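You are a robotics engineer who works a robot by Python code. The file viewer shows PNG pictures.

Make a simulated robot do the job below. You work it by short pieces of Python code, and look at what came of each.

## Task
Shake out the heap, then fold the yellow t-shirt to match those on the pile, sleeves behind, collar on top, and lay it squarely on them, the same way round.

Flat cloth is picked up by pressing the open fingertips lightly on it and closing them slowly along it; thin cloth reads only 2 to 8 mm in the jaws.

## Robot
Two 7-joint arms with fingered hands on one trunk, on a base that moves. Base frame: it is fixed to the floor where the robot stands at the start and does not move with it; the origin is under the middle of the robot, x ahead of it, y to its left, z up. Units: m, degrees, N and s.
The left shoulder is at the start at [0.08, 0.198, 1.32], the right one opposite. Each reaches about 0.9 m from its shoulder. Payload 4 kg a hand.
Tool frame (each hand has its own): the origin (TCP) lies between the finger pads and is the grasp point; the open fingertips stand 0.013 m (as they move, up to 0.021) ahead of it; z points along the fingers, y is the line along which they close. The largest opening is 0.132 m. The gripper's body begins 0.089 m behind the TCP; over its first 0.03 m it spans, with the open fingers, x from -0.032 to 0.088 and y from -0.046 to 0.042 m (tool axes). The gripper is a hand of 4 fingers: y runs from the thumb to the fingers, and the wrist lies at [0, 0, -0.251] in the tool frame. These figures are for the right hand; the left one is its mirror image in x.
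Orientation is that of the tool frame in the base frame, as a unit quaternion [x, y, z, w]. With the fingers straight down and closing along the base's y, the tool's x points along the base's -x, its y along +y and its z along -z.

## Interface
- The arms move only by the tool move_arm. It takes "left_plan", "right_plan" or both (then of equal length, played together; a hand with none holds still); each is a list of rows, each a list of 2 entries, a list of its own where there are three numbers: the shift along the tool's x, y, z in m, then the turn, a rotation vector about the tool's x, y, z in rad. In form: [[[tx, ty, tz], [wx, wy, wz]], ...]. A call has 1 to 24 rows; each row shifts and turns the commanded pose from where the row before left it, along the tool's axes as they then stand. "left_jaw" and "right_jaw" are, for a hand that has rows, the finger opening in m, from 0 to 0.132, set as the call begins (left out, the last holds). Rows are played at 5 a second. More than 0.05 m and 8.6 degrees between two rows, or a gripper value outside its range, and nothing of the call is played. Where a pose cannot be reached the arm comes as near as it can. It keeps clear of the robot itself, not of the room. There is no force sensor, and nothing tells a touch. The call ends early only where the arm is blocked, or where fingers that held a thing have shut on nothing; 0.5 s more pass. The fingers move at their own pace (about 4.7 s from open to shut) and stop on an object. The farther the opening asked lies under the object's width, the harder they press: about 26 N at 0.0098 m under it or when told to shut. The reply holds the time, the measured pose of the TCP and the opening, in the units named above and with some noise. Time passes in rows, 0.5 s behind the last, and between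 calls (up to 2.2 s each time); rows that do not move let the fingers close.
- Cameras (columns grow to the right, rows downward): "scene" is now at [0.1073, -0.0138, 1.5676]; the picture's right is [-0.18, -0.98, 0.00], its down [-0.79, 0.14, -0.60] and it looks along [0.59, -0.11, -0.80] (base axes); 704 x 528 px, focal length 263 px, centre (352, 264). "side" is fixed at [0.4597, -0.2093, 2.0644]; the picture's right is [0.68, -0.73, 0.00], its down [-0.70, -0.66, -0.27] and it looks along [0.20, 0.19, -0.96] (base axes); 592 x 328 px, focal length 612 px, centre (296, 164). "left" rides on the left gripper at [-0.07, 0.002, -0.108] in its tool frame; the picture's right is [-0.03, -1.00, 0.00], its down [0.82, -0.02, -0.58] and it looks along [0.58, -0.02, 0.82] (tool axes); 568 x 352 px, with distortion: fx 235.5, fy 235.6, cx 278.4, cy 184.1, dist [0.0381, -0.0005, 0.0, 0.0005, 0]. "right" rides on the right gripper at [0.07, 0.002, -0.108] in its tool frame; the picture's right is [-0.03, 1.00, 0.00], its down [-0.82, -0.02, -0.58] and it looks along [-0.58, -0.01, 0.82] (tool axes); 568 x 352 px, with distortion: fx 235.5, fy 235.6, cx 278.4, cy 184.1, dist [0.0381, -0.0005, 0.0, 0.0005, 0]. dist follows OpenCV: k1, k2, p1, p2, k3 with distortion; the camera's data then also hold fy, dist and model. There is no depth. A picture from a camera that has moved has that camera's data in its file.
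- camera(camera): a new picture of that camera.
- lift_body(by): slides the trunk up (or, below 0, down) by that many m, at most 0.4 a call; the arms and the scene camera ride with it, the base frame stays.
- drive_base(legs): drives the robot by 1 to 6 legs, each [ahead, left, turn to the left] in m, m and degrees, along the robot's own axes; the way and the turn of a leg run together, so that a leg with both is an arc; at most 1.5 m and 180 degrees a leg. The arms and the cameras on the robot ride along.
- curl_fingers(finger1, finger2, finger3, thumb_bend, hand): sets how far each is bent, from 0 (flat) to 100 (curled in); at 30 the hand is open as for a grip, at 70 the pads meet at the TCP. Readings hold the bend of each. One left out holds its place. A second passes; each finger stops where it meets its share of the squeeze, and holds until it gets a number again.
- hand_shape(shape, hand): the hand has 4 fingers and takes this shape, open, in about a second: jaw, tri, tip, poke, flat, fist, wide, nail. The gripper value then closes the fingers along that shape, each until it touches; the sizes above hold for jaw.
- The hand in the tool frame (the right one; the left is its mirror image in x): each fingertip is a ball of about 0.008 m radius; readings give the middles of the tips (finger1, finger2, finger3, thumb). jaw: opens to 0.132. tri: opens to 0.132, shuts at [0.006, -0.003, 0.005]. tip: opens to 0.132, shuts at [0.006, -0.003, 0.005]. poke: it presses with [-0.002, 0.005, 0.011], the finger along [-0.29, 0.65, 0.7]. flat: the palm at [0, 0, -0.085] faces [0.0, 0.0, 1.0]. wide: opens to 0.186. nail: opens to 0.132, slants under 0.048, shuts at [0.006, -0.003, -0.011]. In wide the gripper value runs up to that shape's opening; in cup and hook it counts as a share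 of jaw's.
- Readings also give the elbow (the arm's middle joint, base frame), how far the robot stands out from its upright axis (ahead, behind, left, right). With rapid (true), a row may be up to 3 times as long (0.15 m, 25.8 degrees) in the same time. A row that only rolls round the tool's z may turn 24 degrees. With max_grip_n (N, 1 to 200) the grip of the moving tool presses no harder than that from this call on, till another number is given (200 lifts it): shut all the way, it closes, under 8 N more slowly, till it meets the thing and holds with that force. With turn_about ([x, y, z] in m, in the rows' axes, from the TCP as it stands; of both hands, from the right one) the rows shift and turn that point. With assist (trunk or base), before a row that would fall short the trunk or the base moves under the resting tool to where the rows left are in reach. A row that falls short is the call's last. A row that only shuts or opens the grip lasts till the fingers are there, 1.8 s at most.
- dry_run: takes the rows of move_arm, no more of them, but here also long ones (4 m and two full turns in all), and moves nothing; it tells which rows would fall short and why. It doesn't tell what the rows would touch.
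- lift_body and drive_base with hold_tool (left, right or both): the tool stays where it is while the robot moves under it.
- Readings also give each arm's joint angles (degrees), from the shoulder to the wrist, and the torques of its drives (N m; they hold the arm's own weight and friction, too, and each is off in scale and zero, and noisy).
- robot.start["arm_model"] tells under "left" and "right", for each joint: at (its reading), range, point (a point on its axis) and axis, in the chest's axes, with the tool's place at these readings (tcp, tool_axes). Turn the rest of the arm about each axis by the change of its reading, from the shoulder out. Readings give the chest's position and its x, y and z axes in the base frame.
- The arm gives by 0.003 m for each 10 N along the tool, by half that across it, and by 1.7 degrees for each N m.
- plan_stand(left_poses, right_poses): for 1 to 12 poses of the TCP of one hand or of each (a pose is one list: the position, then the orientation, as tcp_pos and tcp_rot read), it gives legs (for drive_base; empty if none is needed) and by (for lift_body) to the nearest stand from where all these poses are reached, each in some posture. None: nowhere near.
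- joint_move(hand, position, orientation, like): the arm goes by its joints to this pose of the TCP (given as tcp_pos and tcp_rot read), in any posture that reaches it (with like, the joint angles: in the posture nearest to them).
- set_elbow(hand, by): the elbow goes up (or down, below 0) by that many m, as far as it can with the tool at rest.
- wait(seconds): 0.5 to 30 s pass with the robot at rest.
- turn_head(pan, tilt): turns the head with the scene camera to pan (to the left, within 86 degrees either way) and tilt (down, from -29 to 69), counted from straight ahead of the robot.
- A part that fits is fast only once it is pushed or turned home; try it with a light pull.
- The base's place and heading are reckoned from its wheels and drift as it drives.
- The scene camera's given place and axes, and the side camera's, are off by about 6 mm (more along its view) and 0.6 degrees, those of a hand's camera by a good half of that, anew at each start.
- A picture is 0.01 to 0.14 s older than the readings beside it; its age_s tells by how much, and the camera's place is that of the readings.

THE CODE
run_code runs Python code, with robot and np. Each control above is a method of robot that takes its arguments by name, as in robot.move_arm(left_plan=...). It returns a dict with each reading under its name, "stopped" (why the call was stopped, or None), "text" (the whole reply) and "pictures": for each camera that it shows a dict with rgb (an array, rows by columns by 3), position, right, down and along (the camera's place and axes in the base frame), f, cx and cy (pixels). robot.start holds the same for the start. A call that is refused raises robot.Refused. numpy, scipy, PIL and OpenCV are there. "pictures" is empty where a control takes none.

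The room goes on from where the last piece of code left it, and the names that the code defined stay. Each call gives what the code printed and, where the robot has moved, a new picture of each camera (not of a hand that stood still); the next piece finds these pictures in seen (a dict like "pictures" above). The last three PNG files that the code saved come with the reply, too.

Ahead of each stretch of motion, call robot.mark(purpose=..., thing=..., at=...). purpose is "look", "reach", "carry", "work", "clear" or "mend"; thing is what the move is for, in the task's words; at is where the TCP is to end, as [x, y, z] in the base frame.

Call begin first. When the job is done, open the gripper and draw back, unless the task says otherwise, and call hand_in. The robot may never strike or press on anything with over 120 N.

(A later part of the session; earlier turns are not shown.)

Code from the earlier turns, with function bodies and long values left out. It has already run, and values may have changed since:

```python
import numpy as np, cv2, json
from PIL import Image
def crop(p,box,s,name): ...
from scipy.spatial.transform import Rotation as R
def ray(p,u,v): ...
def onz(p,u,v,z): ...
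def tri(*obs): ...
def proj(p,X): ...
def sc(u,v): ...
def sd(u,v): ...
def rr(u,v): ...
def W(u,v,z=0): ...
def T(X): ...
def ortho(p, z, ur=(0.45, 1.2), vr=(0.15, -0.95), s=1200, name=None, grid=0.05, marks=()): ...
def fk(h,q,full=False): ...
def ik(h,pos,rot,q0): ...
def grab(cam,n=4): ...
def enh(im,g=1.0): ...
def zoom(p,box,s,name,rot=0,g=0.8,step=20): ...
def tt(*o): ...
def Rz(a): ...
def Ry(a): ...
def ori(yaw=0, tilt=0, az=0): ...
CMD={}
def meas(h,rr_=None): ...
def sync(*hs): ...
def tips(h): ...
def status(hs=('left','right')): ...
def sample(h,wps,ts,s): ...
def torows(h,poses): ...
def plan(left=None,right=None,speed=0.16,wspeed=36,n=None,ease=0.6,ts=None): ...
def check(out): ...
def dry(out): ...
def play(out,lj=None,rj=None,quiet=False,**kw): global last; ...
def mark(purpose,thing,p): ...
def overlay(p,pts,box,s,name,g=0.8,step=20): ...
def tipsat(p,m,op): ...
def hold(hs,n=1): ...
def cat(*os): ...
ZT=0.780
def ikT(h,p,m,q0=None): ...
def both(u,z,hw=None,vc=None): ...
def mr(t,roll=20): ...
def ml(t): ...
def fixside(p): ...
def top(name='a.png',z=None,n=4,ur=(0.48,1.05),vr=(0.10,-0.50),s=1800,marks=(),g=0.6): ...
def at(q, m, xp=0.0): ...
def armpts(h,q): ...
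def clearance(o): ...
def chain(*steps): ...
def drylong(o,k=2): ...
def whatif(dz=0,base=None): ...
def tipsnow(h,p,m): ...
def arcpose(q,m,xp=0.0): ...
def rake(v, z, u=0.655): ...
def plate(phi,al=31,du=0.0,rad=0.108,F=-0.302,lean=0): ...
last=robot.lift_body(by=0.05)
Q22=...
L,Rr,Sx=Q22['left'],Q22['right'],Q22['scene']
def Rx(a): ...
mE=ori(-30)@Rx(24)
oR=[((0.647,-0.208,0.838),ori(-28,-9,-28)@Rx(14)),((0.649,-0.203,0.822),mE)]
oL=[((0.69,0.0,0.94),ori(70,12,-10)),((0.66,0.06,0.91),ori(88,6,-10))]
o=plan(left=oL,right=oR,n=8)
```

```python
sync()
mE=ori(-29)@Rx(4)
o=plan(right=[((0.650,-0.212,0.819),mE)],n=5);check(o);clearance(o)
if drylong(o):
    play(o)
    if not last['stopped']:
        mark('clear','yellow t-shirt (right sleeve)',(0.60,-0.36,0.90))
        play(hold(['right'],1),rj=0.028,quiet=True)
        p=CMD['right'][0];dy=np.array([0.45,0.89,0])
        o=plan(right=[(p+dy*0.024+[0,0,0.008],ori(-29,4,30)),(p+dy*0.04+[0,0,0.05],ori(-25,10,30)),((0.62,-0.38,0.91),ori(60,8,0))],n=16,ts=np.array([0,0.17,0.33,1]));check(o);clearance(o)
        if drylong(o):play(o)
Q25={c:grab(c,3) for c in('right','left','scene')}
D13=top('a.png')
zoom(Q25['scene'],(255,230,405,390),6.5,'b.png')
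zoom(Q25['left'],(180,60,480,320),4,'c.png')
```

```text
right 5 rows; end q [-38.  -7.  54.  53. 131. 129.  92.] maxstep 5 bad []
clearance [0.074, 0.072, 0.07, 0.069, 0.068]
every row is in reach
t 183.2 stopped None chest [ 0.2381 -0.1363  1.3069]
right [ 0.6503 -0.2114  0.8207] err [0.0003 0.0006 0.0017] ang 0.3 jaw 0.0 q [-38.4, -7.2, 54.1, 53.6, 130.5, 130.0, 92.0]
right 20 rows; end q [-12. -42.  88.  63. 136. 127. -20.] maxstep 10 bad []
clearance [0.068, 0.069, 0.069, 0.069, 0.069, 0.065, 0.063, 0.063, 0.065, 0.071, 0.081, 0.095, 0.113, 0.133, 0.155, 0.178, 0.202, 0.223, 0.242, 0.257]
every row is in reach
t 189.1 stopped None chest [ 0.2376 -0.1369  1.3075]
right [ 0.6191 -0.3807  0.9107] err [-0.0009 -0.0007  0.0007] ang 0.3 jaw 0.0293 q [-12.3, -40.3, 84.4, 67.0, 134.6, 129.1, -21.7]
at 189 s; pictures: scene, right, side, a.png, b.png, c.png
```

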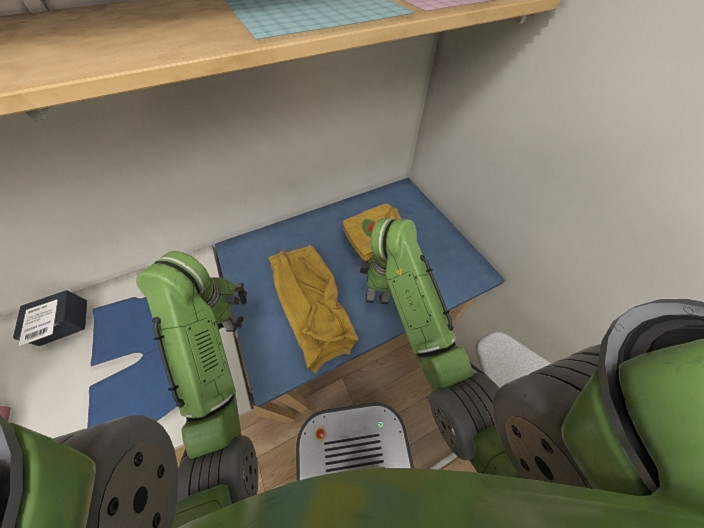

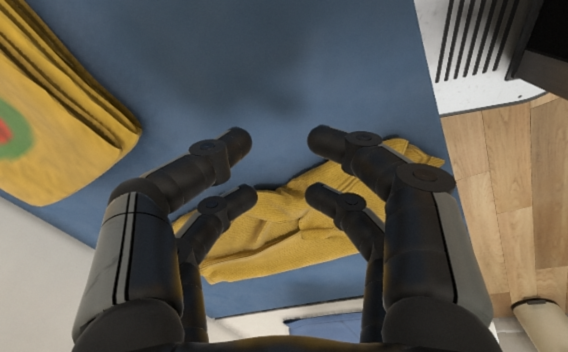

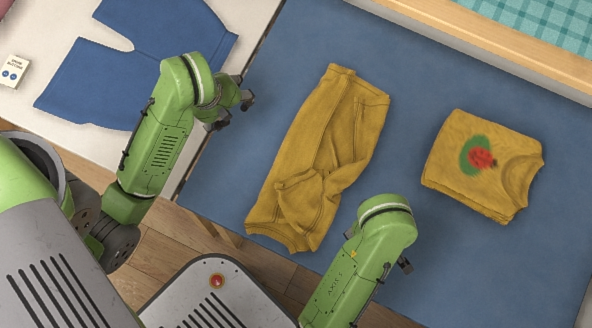

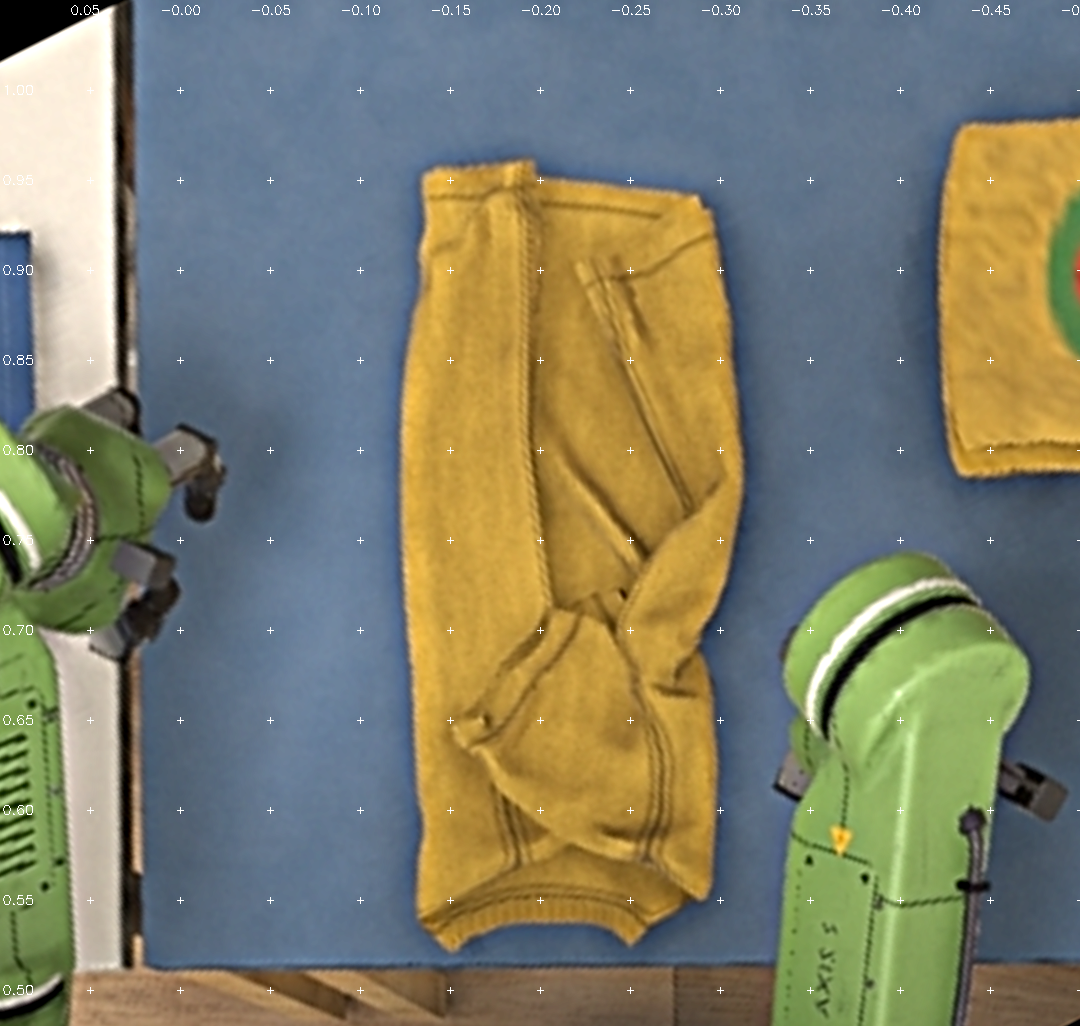

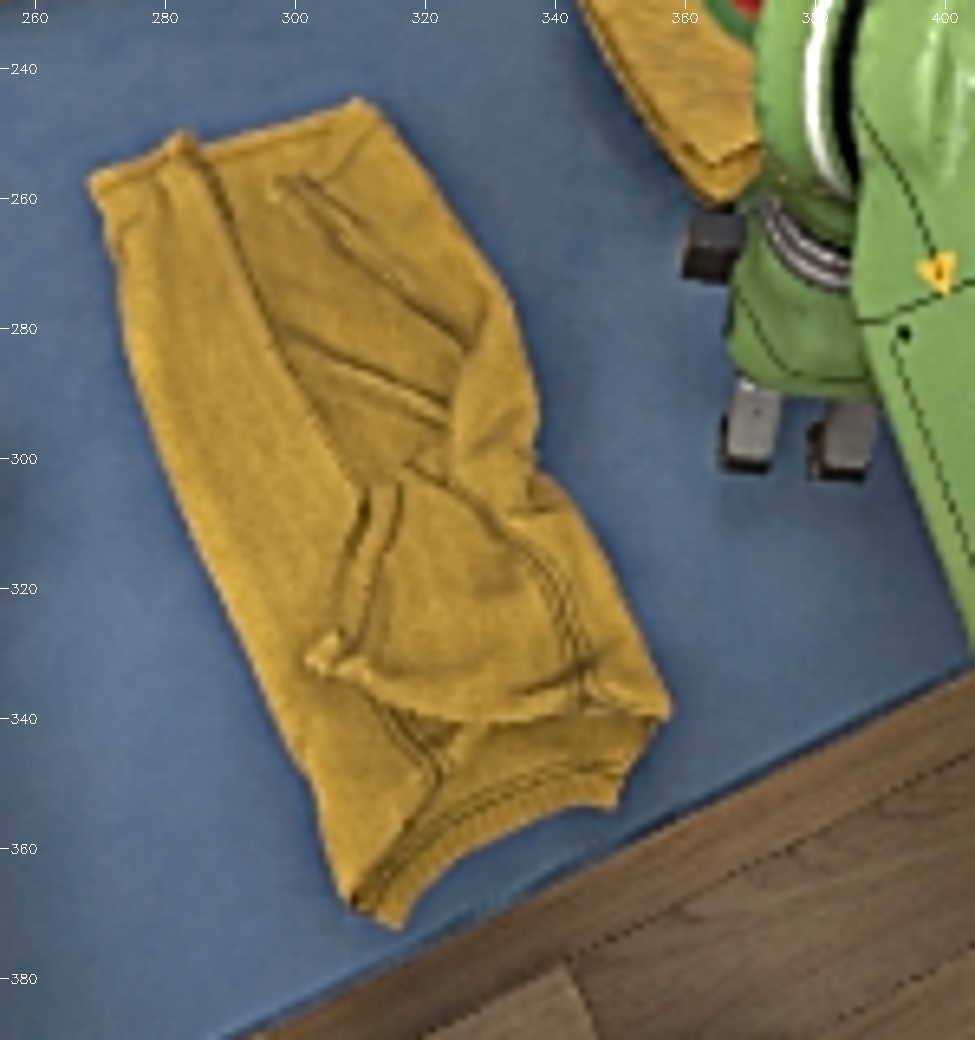

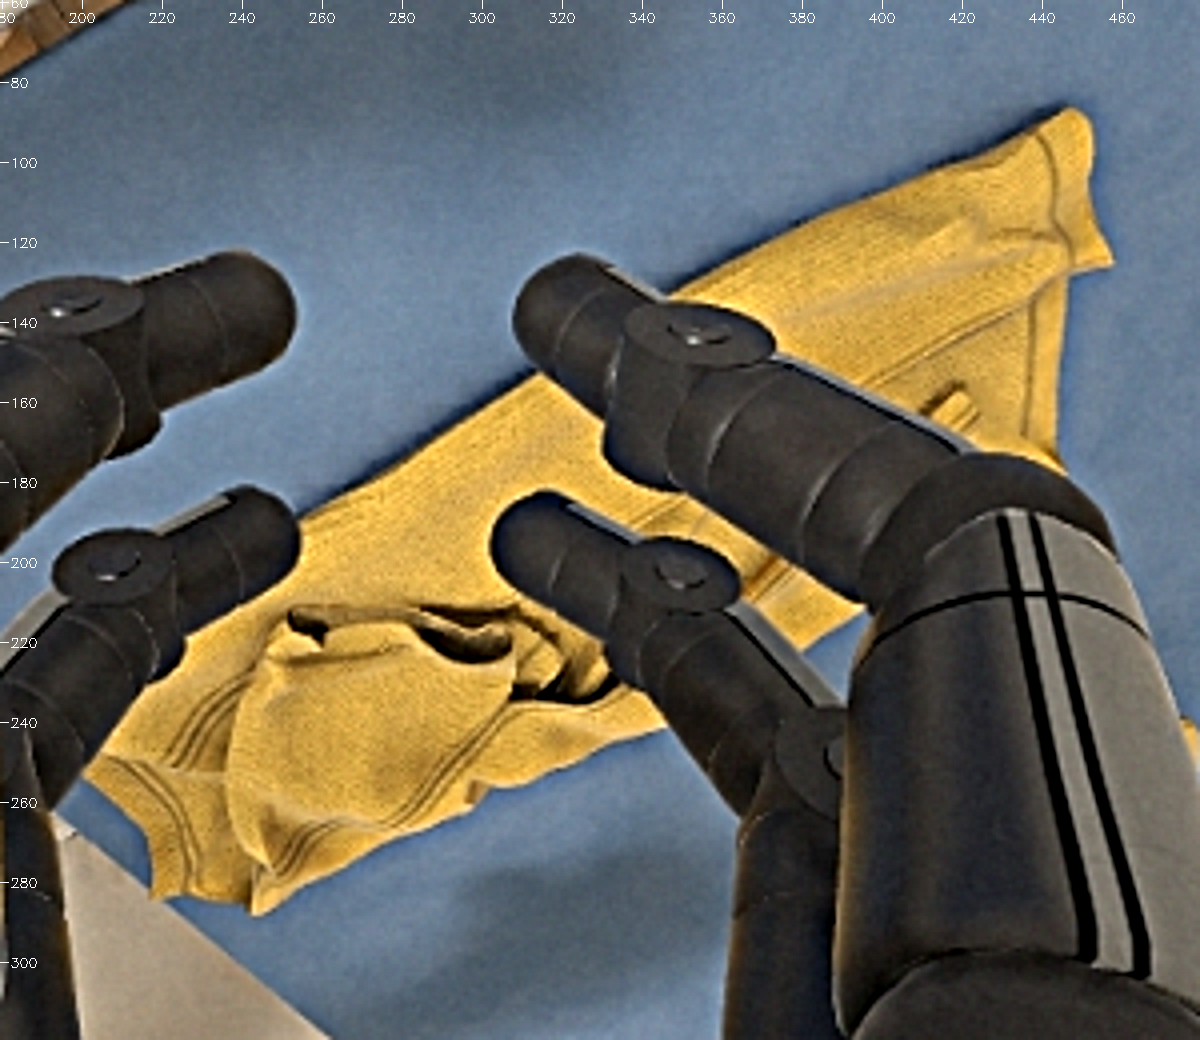

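```python
mF=ori(23,3,0);fq=at((0.880,-0.240,0.794),mF)
o=plan(left=[((0.81,-0.15,0.91),ori(40,8,-5)),(fq+[0,0,0.04],mF)],n=11);check(o);clearance(o)
if drylong(o):
    mark('mend','yellow t-shirt (straighten the right flap)',fq);play(o,lj=0.026)
    Q26=grab('left',3)
    overlay(Q26,tipsnow('left',fq,mF),(130,0,430,300),3.6,'a.png')
    print(tt((Q26,)+tuple(proj(Q26,W(0.9,-0.225,0.79))),(D13,)+tuple(proj(D13,W(0.9,-0.225,0.79)))))
```

```text
left 11 rows; end q [-11.  34.  23.  36. 143. 111. -75.] maxstep 8 bad []
clearance [0.249, 0.237, 0.223, 0.209, 0.194, 0.179, 0.17, 0.16, 0.153, 0.148, 0.145]
every row is in reach
t 192.4 stopped None chest [ 0.2393 -0.1379  1.3075]
left [ 0.8786 -0.2407  0.8382] err [-0.0011 -0.0007 -0.0008] ang 0.4 jaw 0.0261 q [-10.8, 32.4, 24.8, 36.8, 142.1, 111.3, -74.8]
(array([ 0.9  , -0.225,  0.79 ]), [0.0, 0.0])
at 192 s; pictures: scene, left, side, a.png
```

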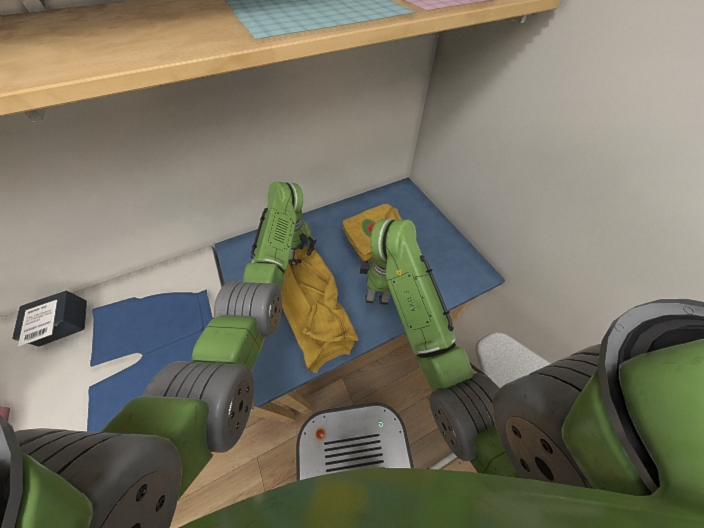

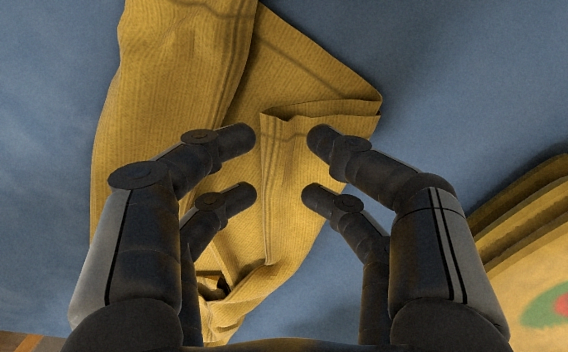

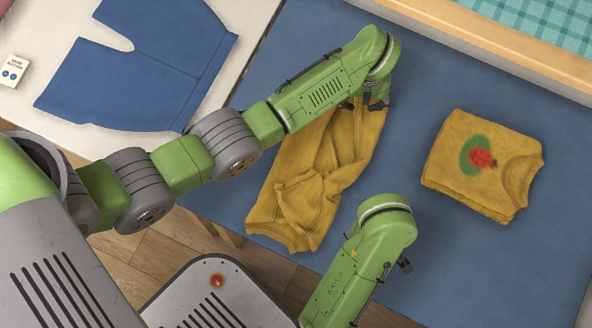

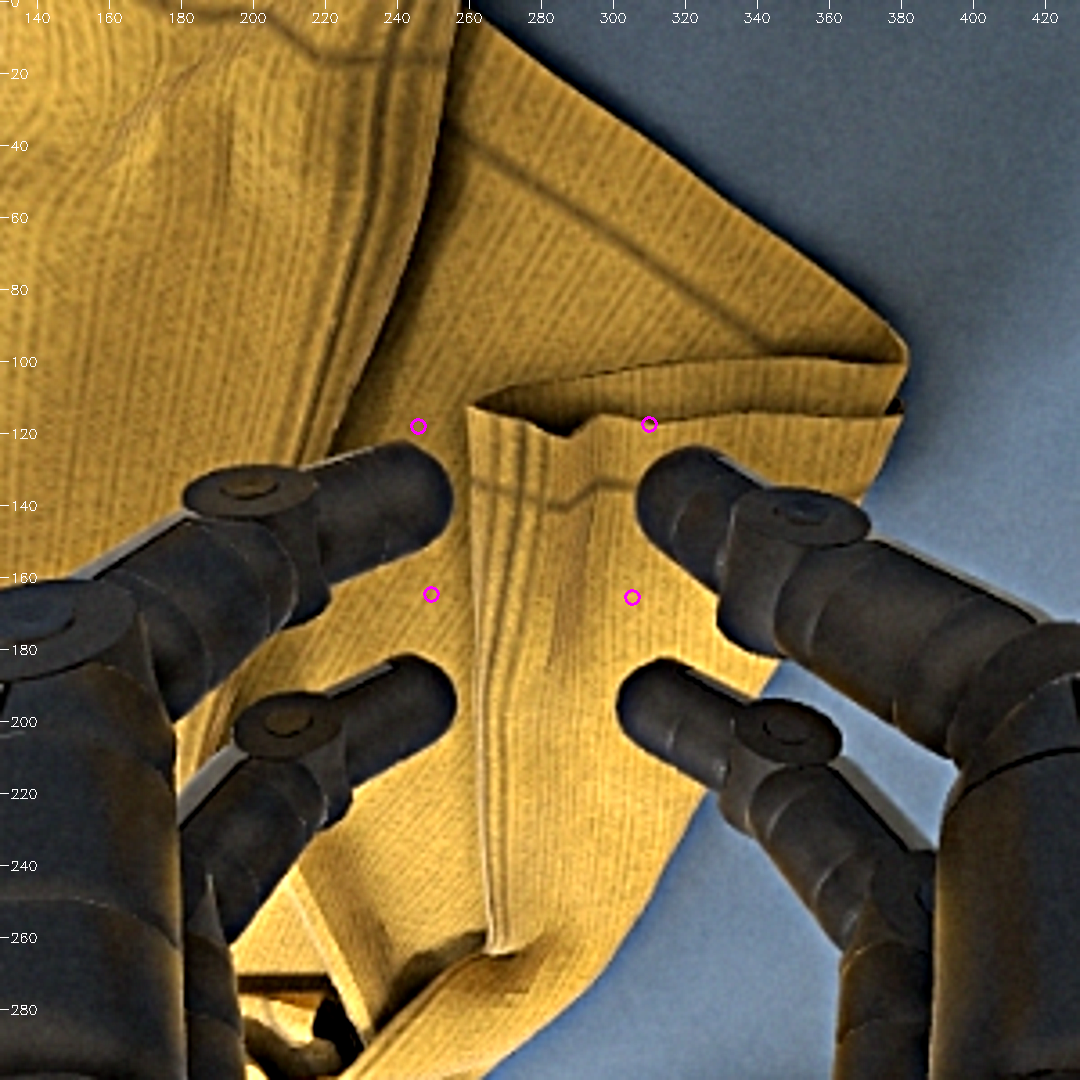

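```python
def sp(D,u,v,z=ZT+0.005): return (D,)+tuple(proj(D,W(u,v,z)))
print('corner',tt((Q26,260,112),sp(D13,0.905,-0.221)),tt((Q26,260,112),(Q25['left'],420,157)))
print('body hem',tt((Q26,381,95),sp(D13,0.941,-0.288)))
fq=at((0.873,-0.2435,0.7935),mF)
play(plan(left=[(fq,mF)],n=4,ease=1.0));print(tips('left'))
play(hold(['left'],1),lj=0.0);print(tips('left'),last['left_bend'])
Q27=grab('left',2);zoom(Q27,(130,0,430,300),3.6,'a.png')
```

```text
corner (array([ 0.8975, -0.2214,  0.8026]), [0.0011, 0.0011]) (array([ 0.8949, -0.2202,  0.791 ]), [0.0012, 0.0012])
body hem (array([ 0.9362, -0.2875,  0.7937]), [0.0011, 0.0011])
t 193.6 stopped None chest [ 0.2388 -0.1377  1.3075]
left [ 0.8722 -0.2442  0.7985] err [-0.0005 -0.0007  0.    ] ang 0.3 jaw 0.0261 q [-11.4, 34.3, 18.6, 35.3, 146.1, 103.1, -70.0]
[[ 0.8803 -0.2179  0.7941]
 [ 0.8476 -0.2322  0.7921]
 [ 0.864  -0.2708  0.7923]
 [ 0.8977 -0.2562  0.7949]]
t 195.6 stopped None chest [ 0.2384 -0.1377  1.3075]
left [ 0.8721 -0.2444  0.7993] err [-0.0007 -0.0009  0.0008] ang 0.3 jaw 0.0 q [-11.4, 34.3, 18.7, 35.4, 146.1, 103.3, -70.2]
[[ 0.8849 -0.2279  0.7939]
 [ 0.853  -0.2443  0.7913]
 [ 0.8593 -0.2593  0.7942]
 [ 0.8916 -0.2418  0.794 ]] [69.0, 70.0, 69.0, 70.0]
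at 196 s; pictures: scene, left, side, a.png
```

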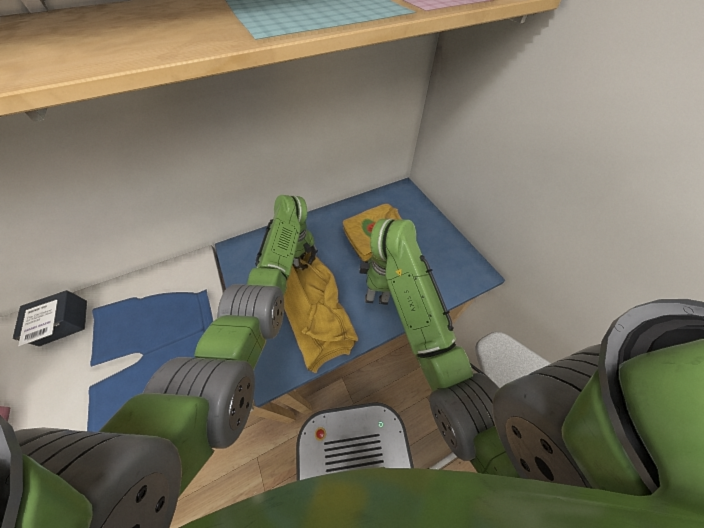

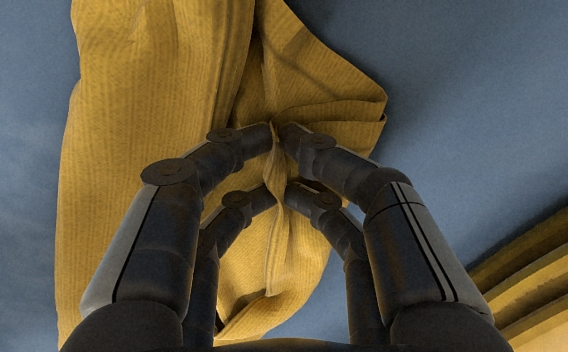

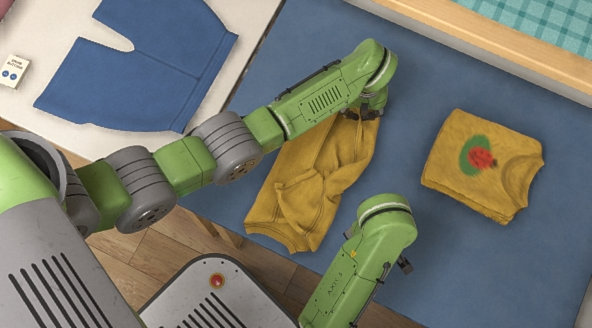

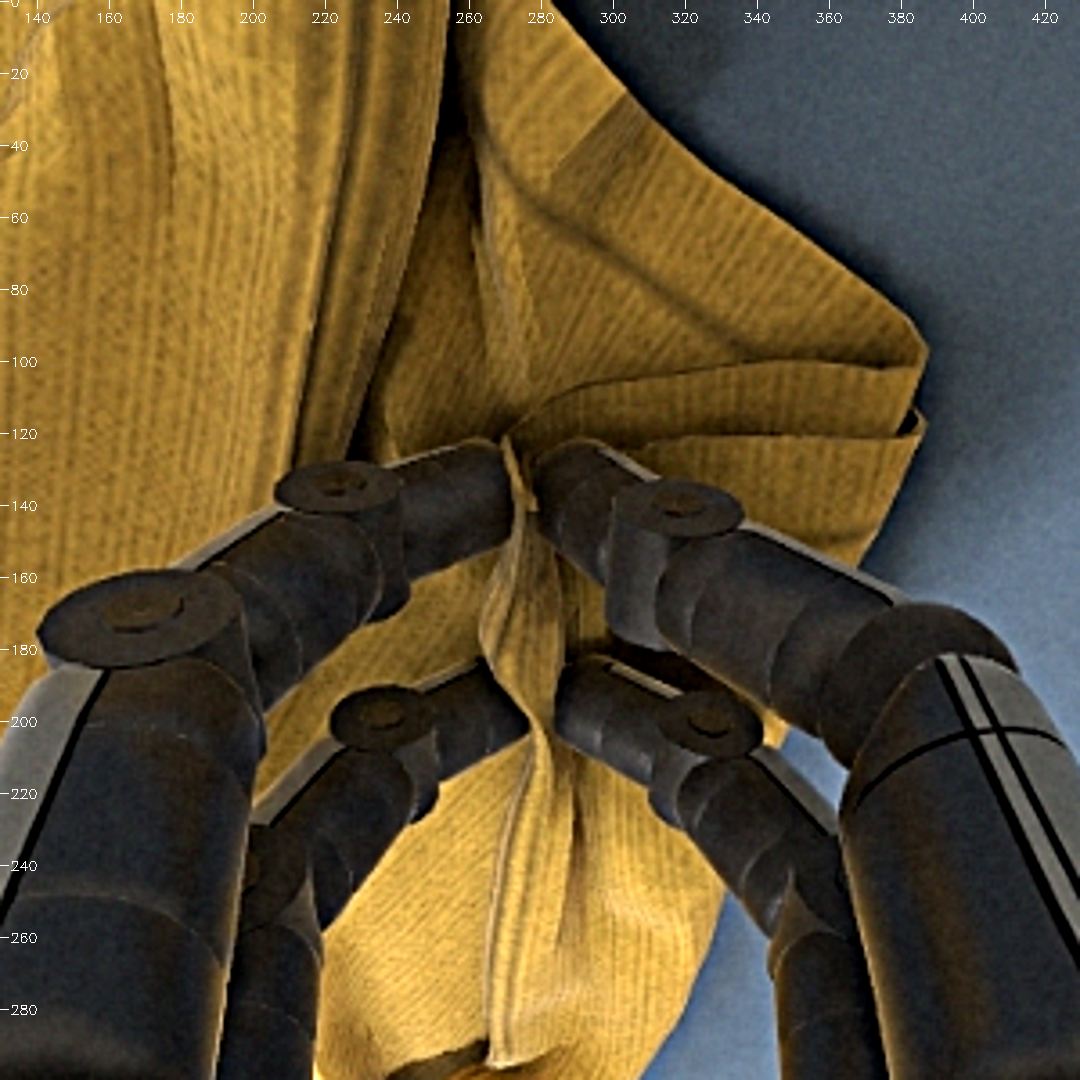

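```python
o=plan(left=[((0.885,-0.246,0.814),ori(18,6,0)),((0.928,-0.249,0.812),ori(3,12,0))],speed=0.06);check(o)
if drylong(o):
    play(o)
    Q28={c:grab(c,2) for c in('left','scene')};D14=top('a.png',n=3)
    zoom(Q28['left'],(100,0,460,352),3,'b.png');zoom(Q28['scene'],(255,230,405,390),6.5,'c.png')
```

```text
left 6 rows; end q [-11.  42.  13.  31. 148.  90. -84.] maxstep 4 bad []
every row is in reach
t 197.5 stopped None chest [ 0.2392 -0.1378  1.3075]
left [ 0.927  -0.2493  0.8114] err [-0.001  -0.0003 -0.0006] ang 0.1 jaw 0.0 q [-11.0, 40.7, 14.3, 31.6, 147.3, 90.5, -84.1]
at 198 s; pictures: scene, left, side, a.png, b.png, c.png
```

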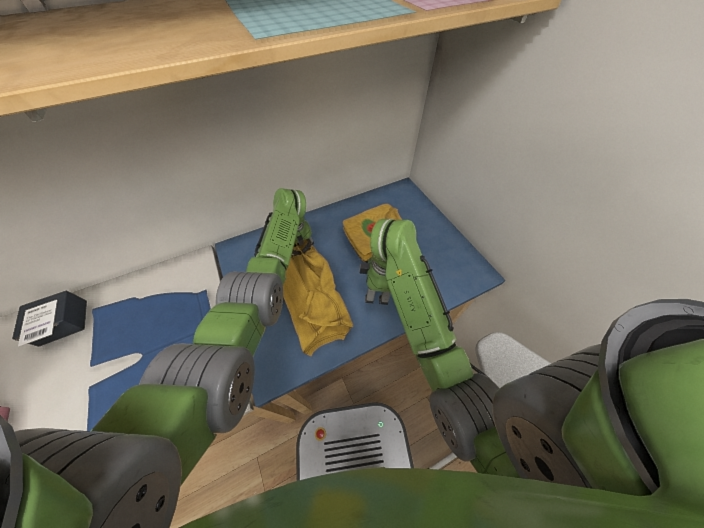

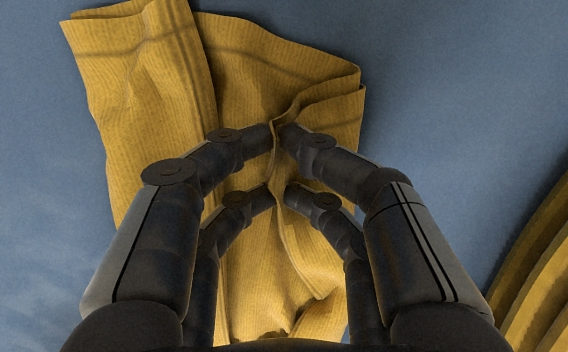

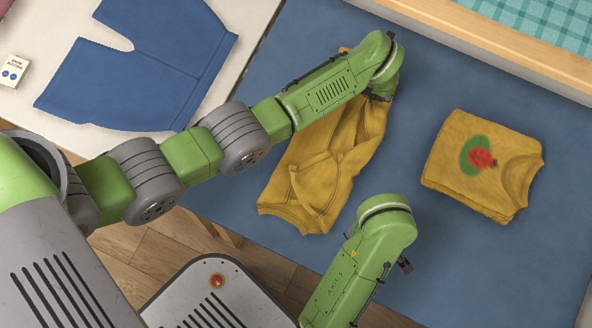

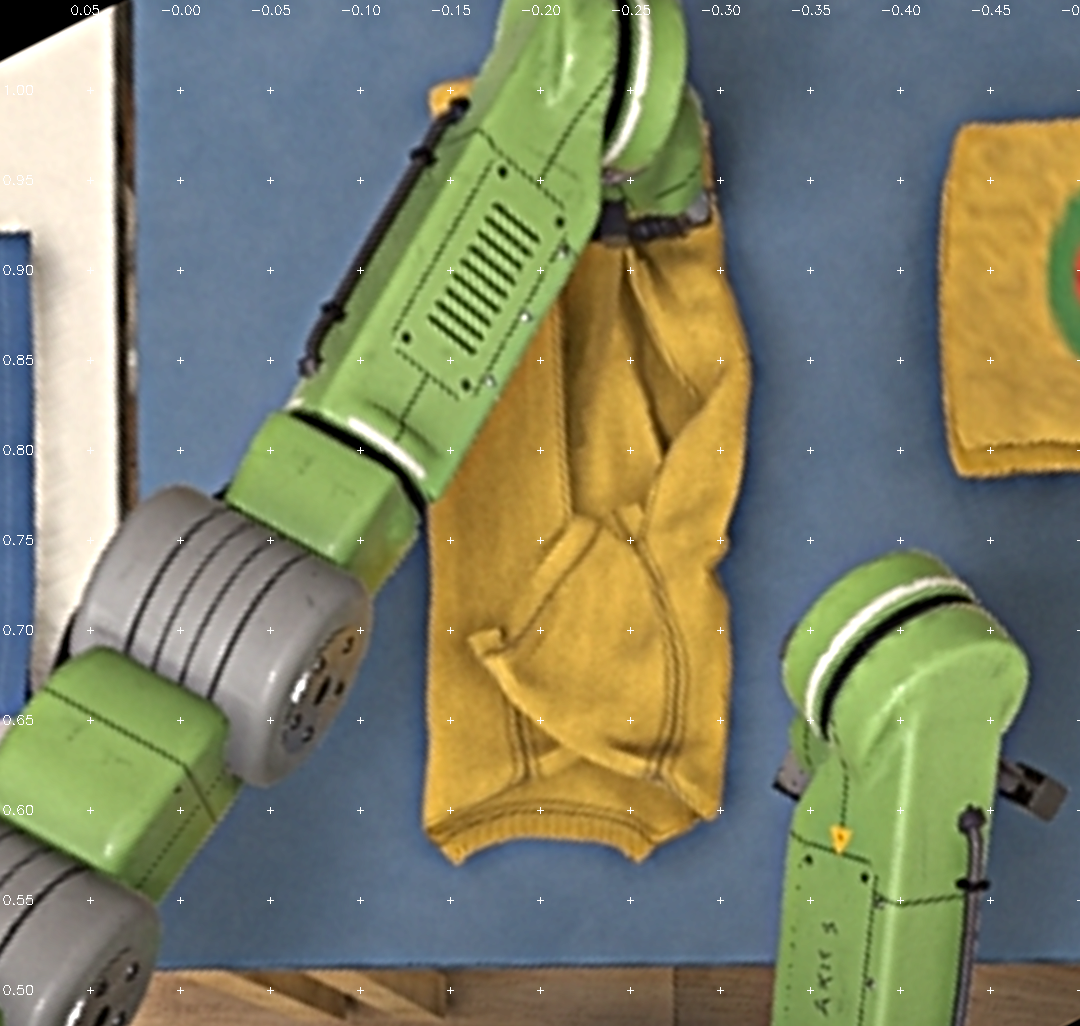

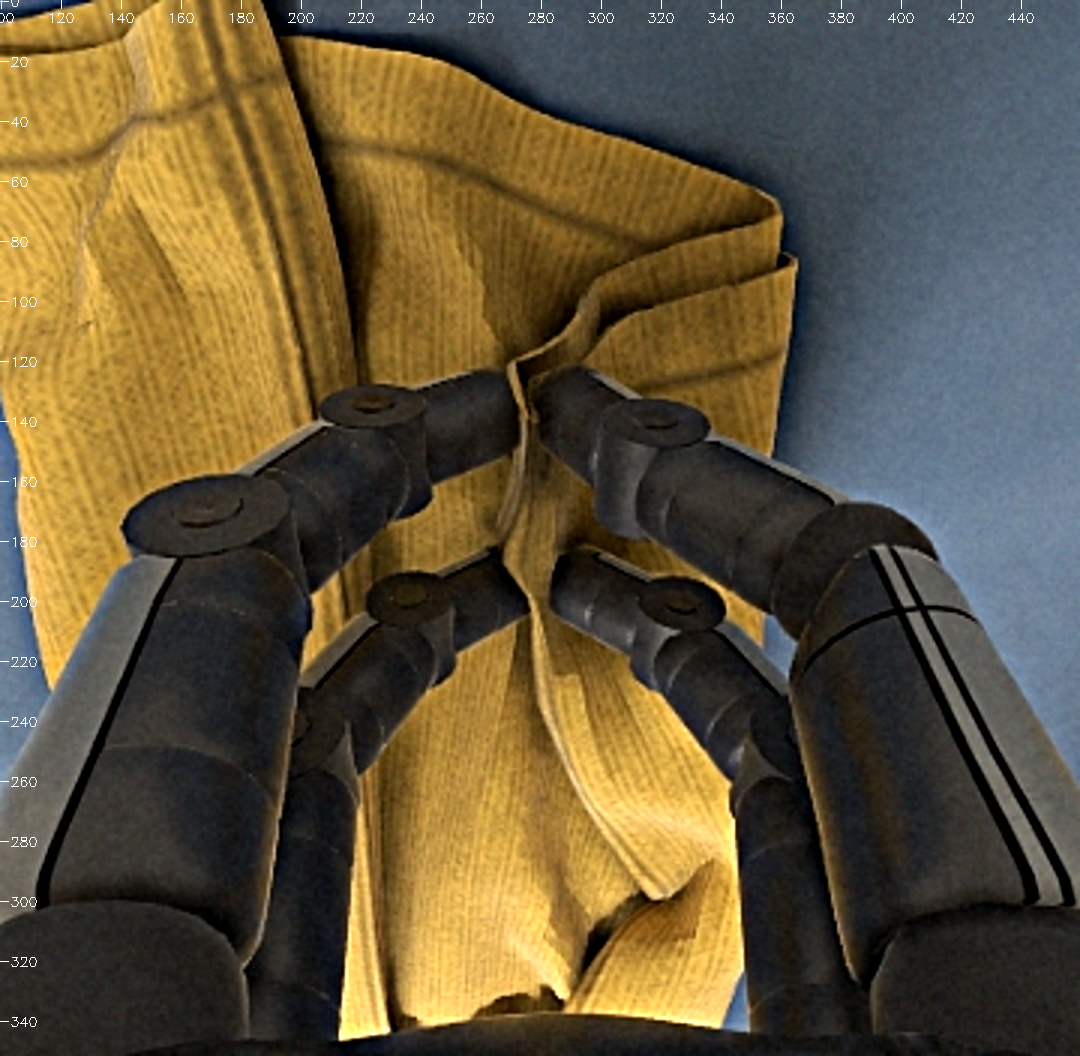

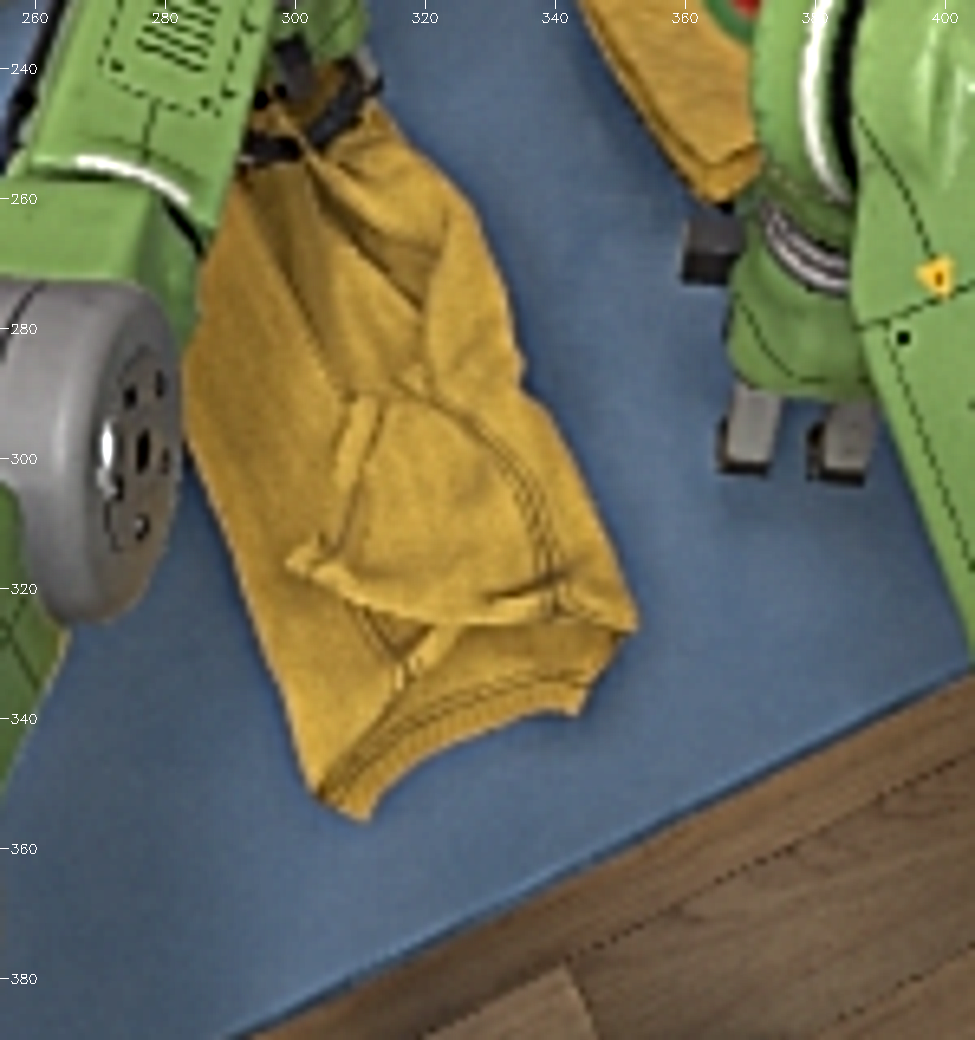

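```python
status()
```

```text
t 197.5 stopped None chest [ 0.2392 -0.1378  1.3075]
left [ 0.927  -0.2493  0.8114] err [-0.001  -0.0003 -0.0006] ang 0.1 jaw 0.0 q [-11.0, 40.7, 14.3, 31.6, 147.3, 90.5, -84.1]
right [ 0.6191 -0.3807  0.9107] err [-0.0009 -0.0007  0.0007] ang 0.2 jaw 0.0293 q [-12.4, -40.7, 84.5, 67.4, 134.5, 129.2, -21.6]
at 198 s; pictures: none, as the robot has not moved
```

```python
p=top('a.png',ur=(0.48,1.10),vr=(0.05,-0.70),s=1500)
ps=grab('scene',4);Image.fromarray(ps['rgb']).resize((1408,1056),Image.LANCZOS).save('b.png')
pl=grab('left',3);pr=grab('right',3)
Image.fromarray(np.vstack([pl['rgb'],pr['rgb']])).resize((1136,1408),Image.LANCZOS).save('c.png')
```

```text
at 198 s; pictures: a.png, b.png, c.png
```

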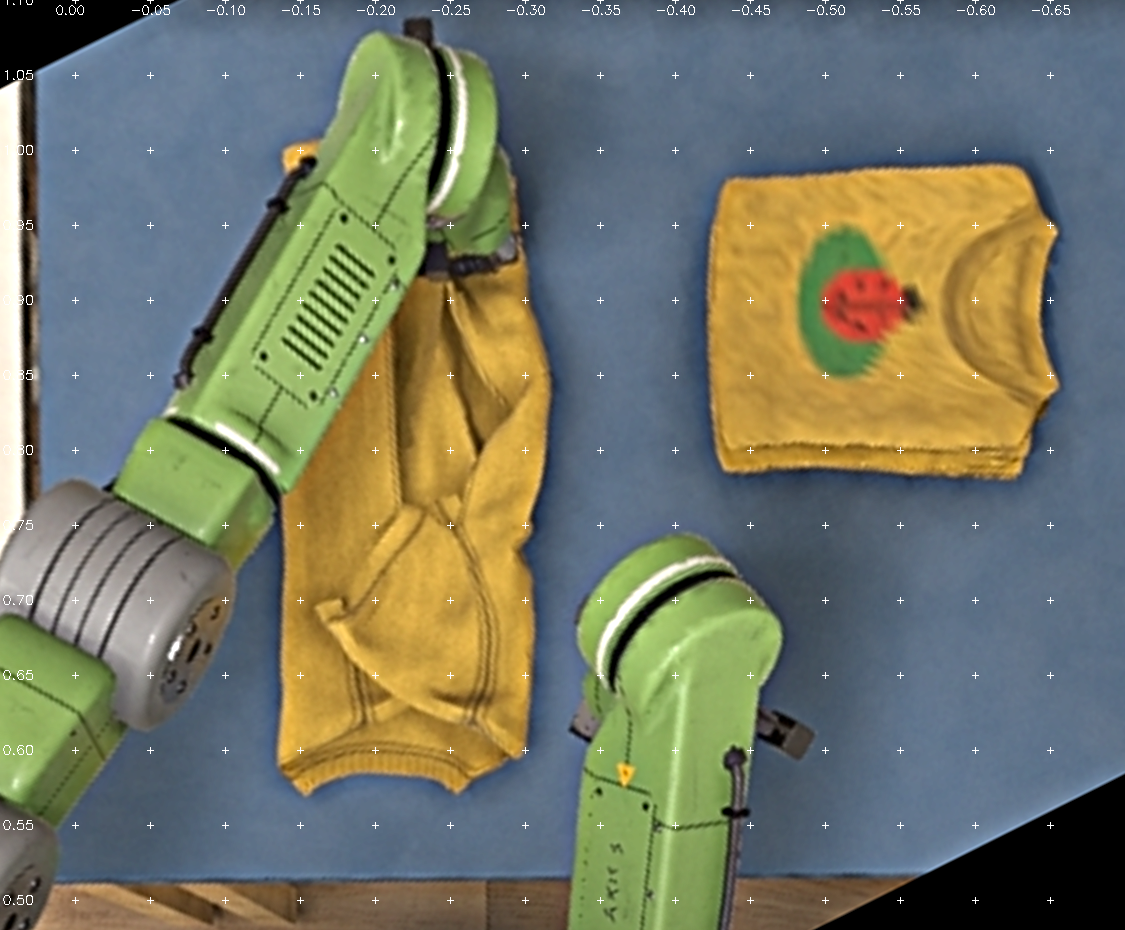

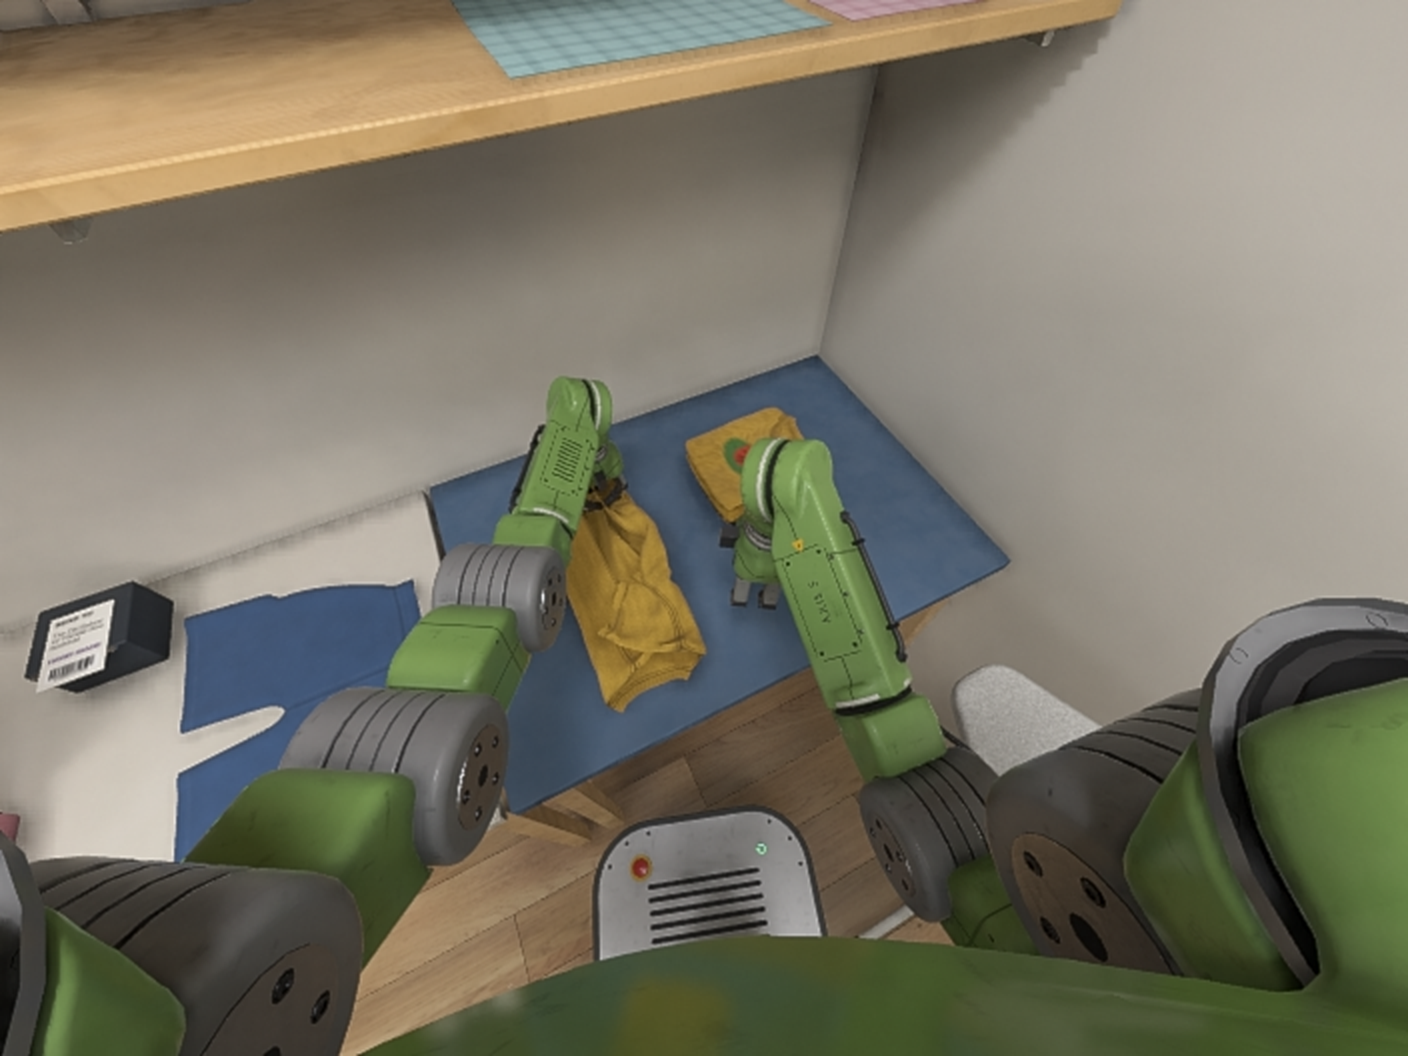

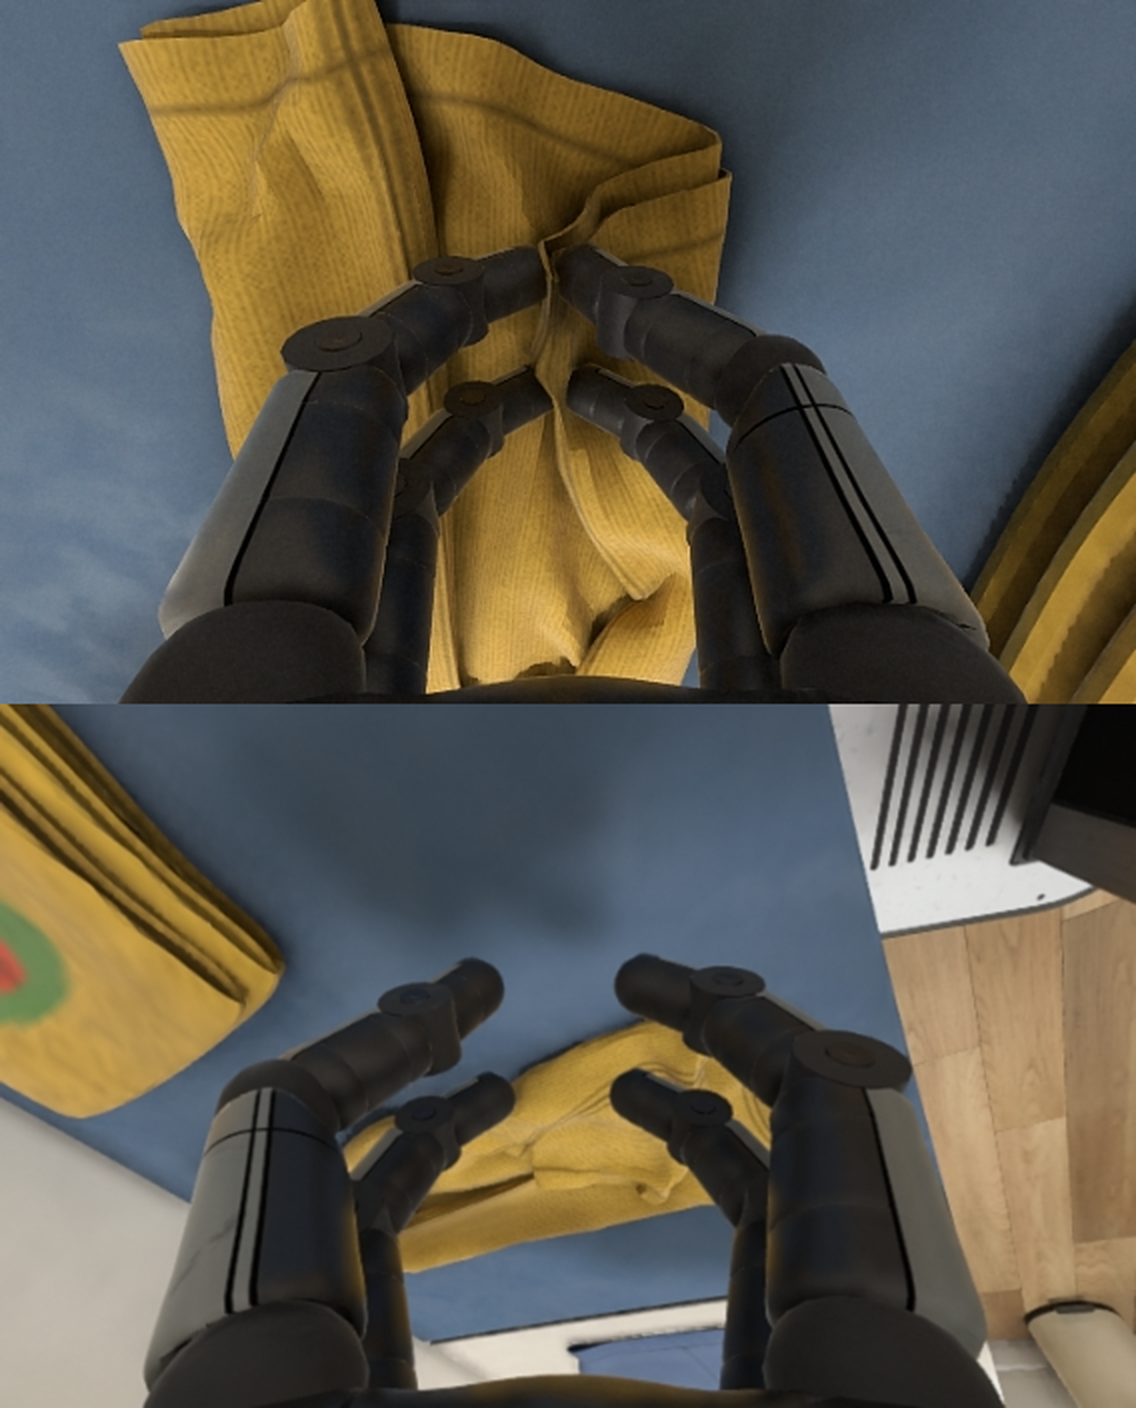

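```python
p=top('a.png',n=8,ur=(0.54,0.96),vr=(-0.10,-0.36),s=3200)
ps=grab('scene',8)
zoom(ps,(265,230,370,370),9,'b.png')
pr=grab('right',6)
zoom(pr,(160,140,400,300),5,'c.png')
```

```text
at 198 s; pictures: a.png, b.png, c.png
```

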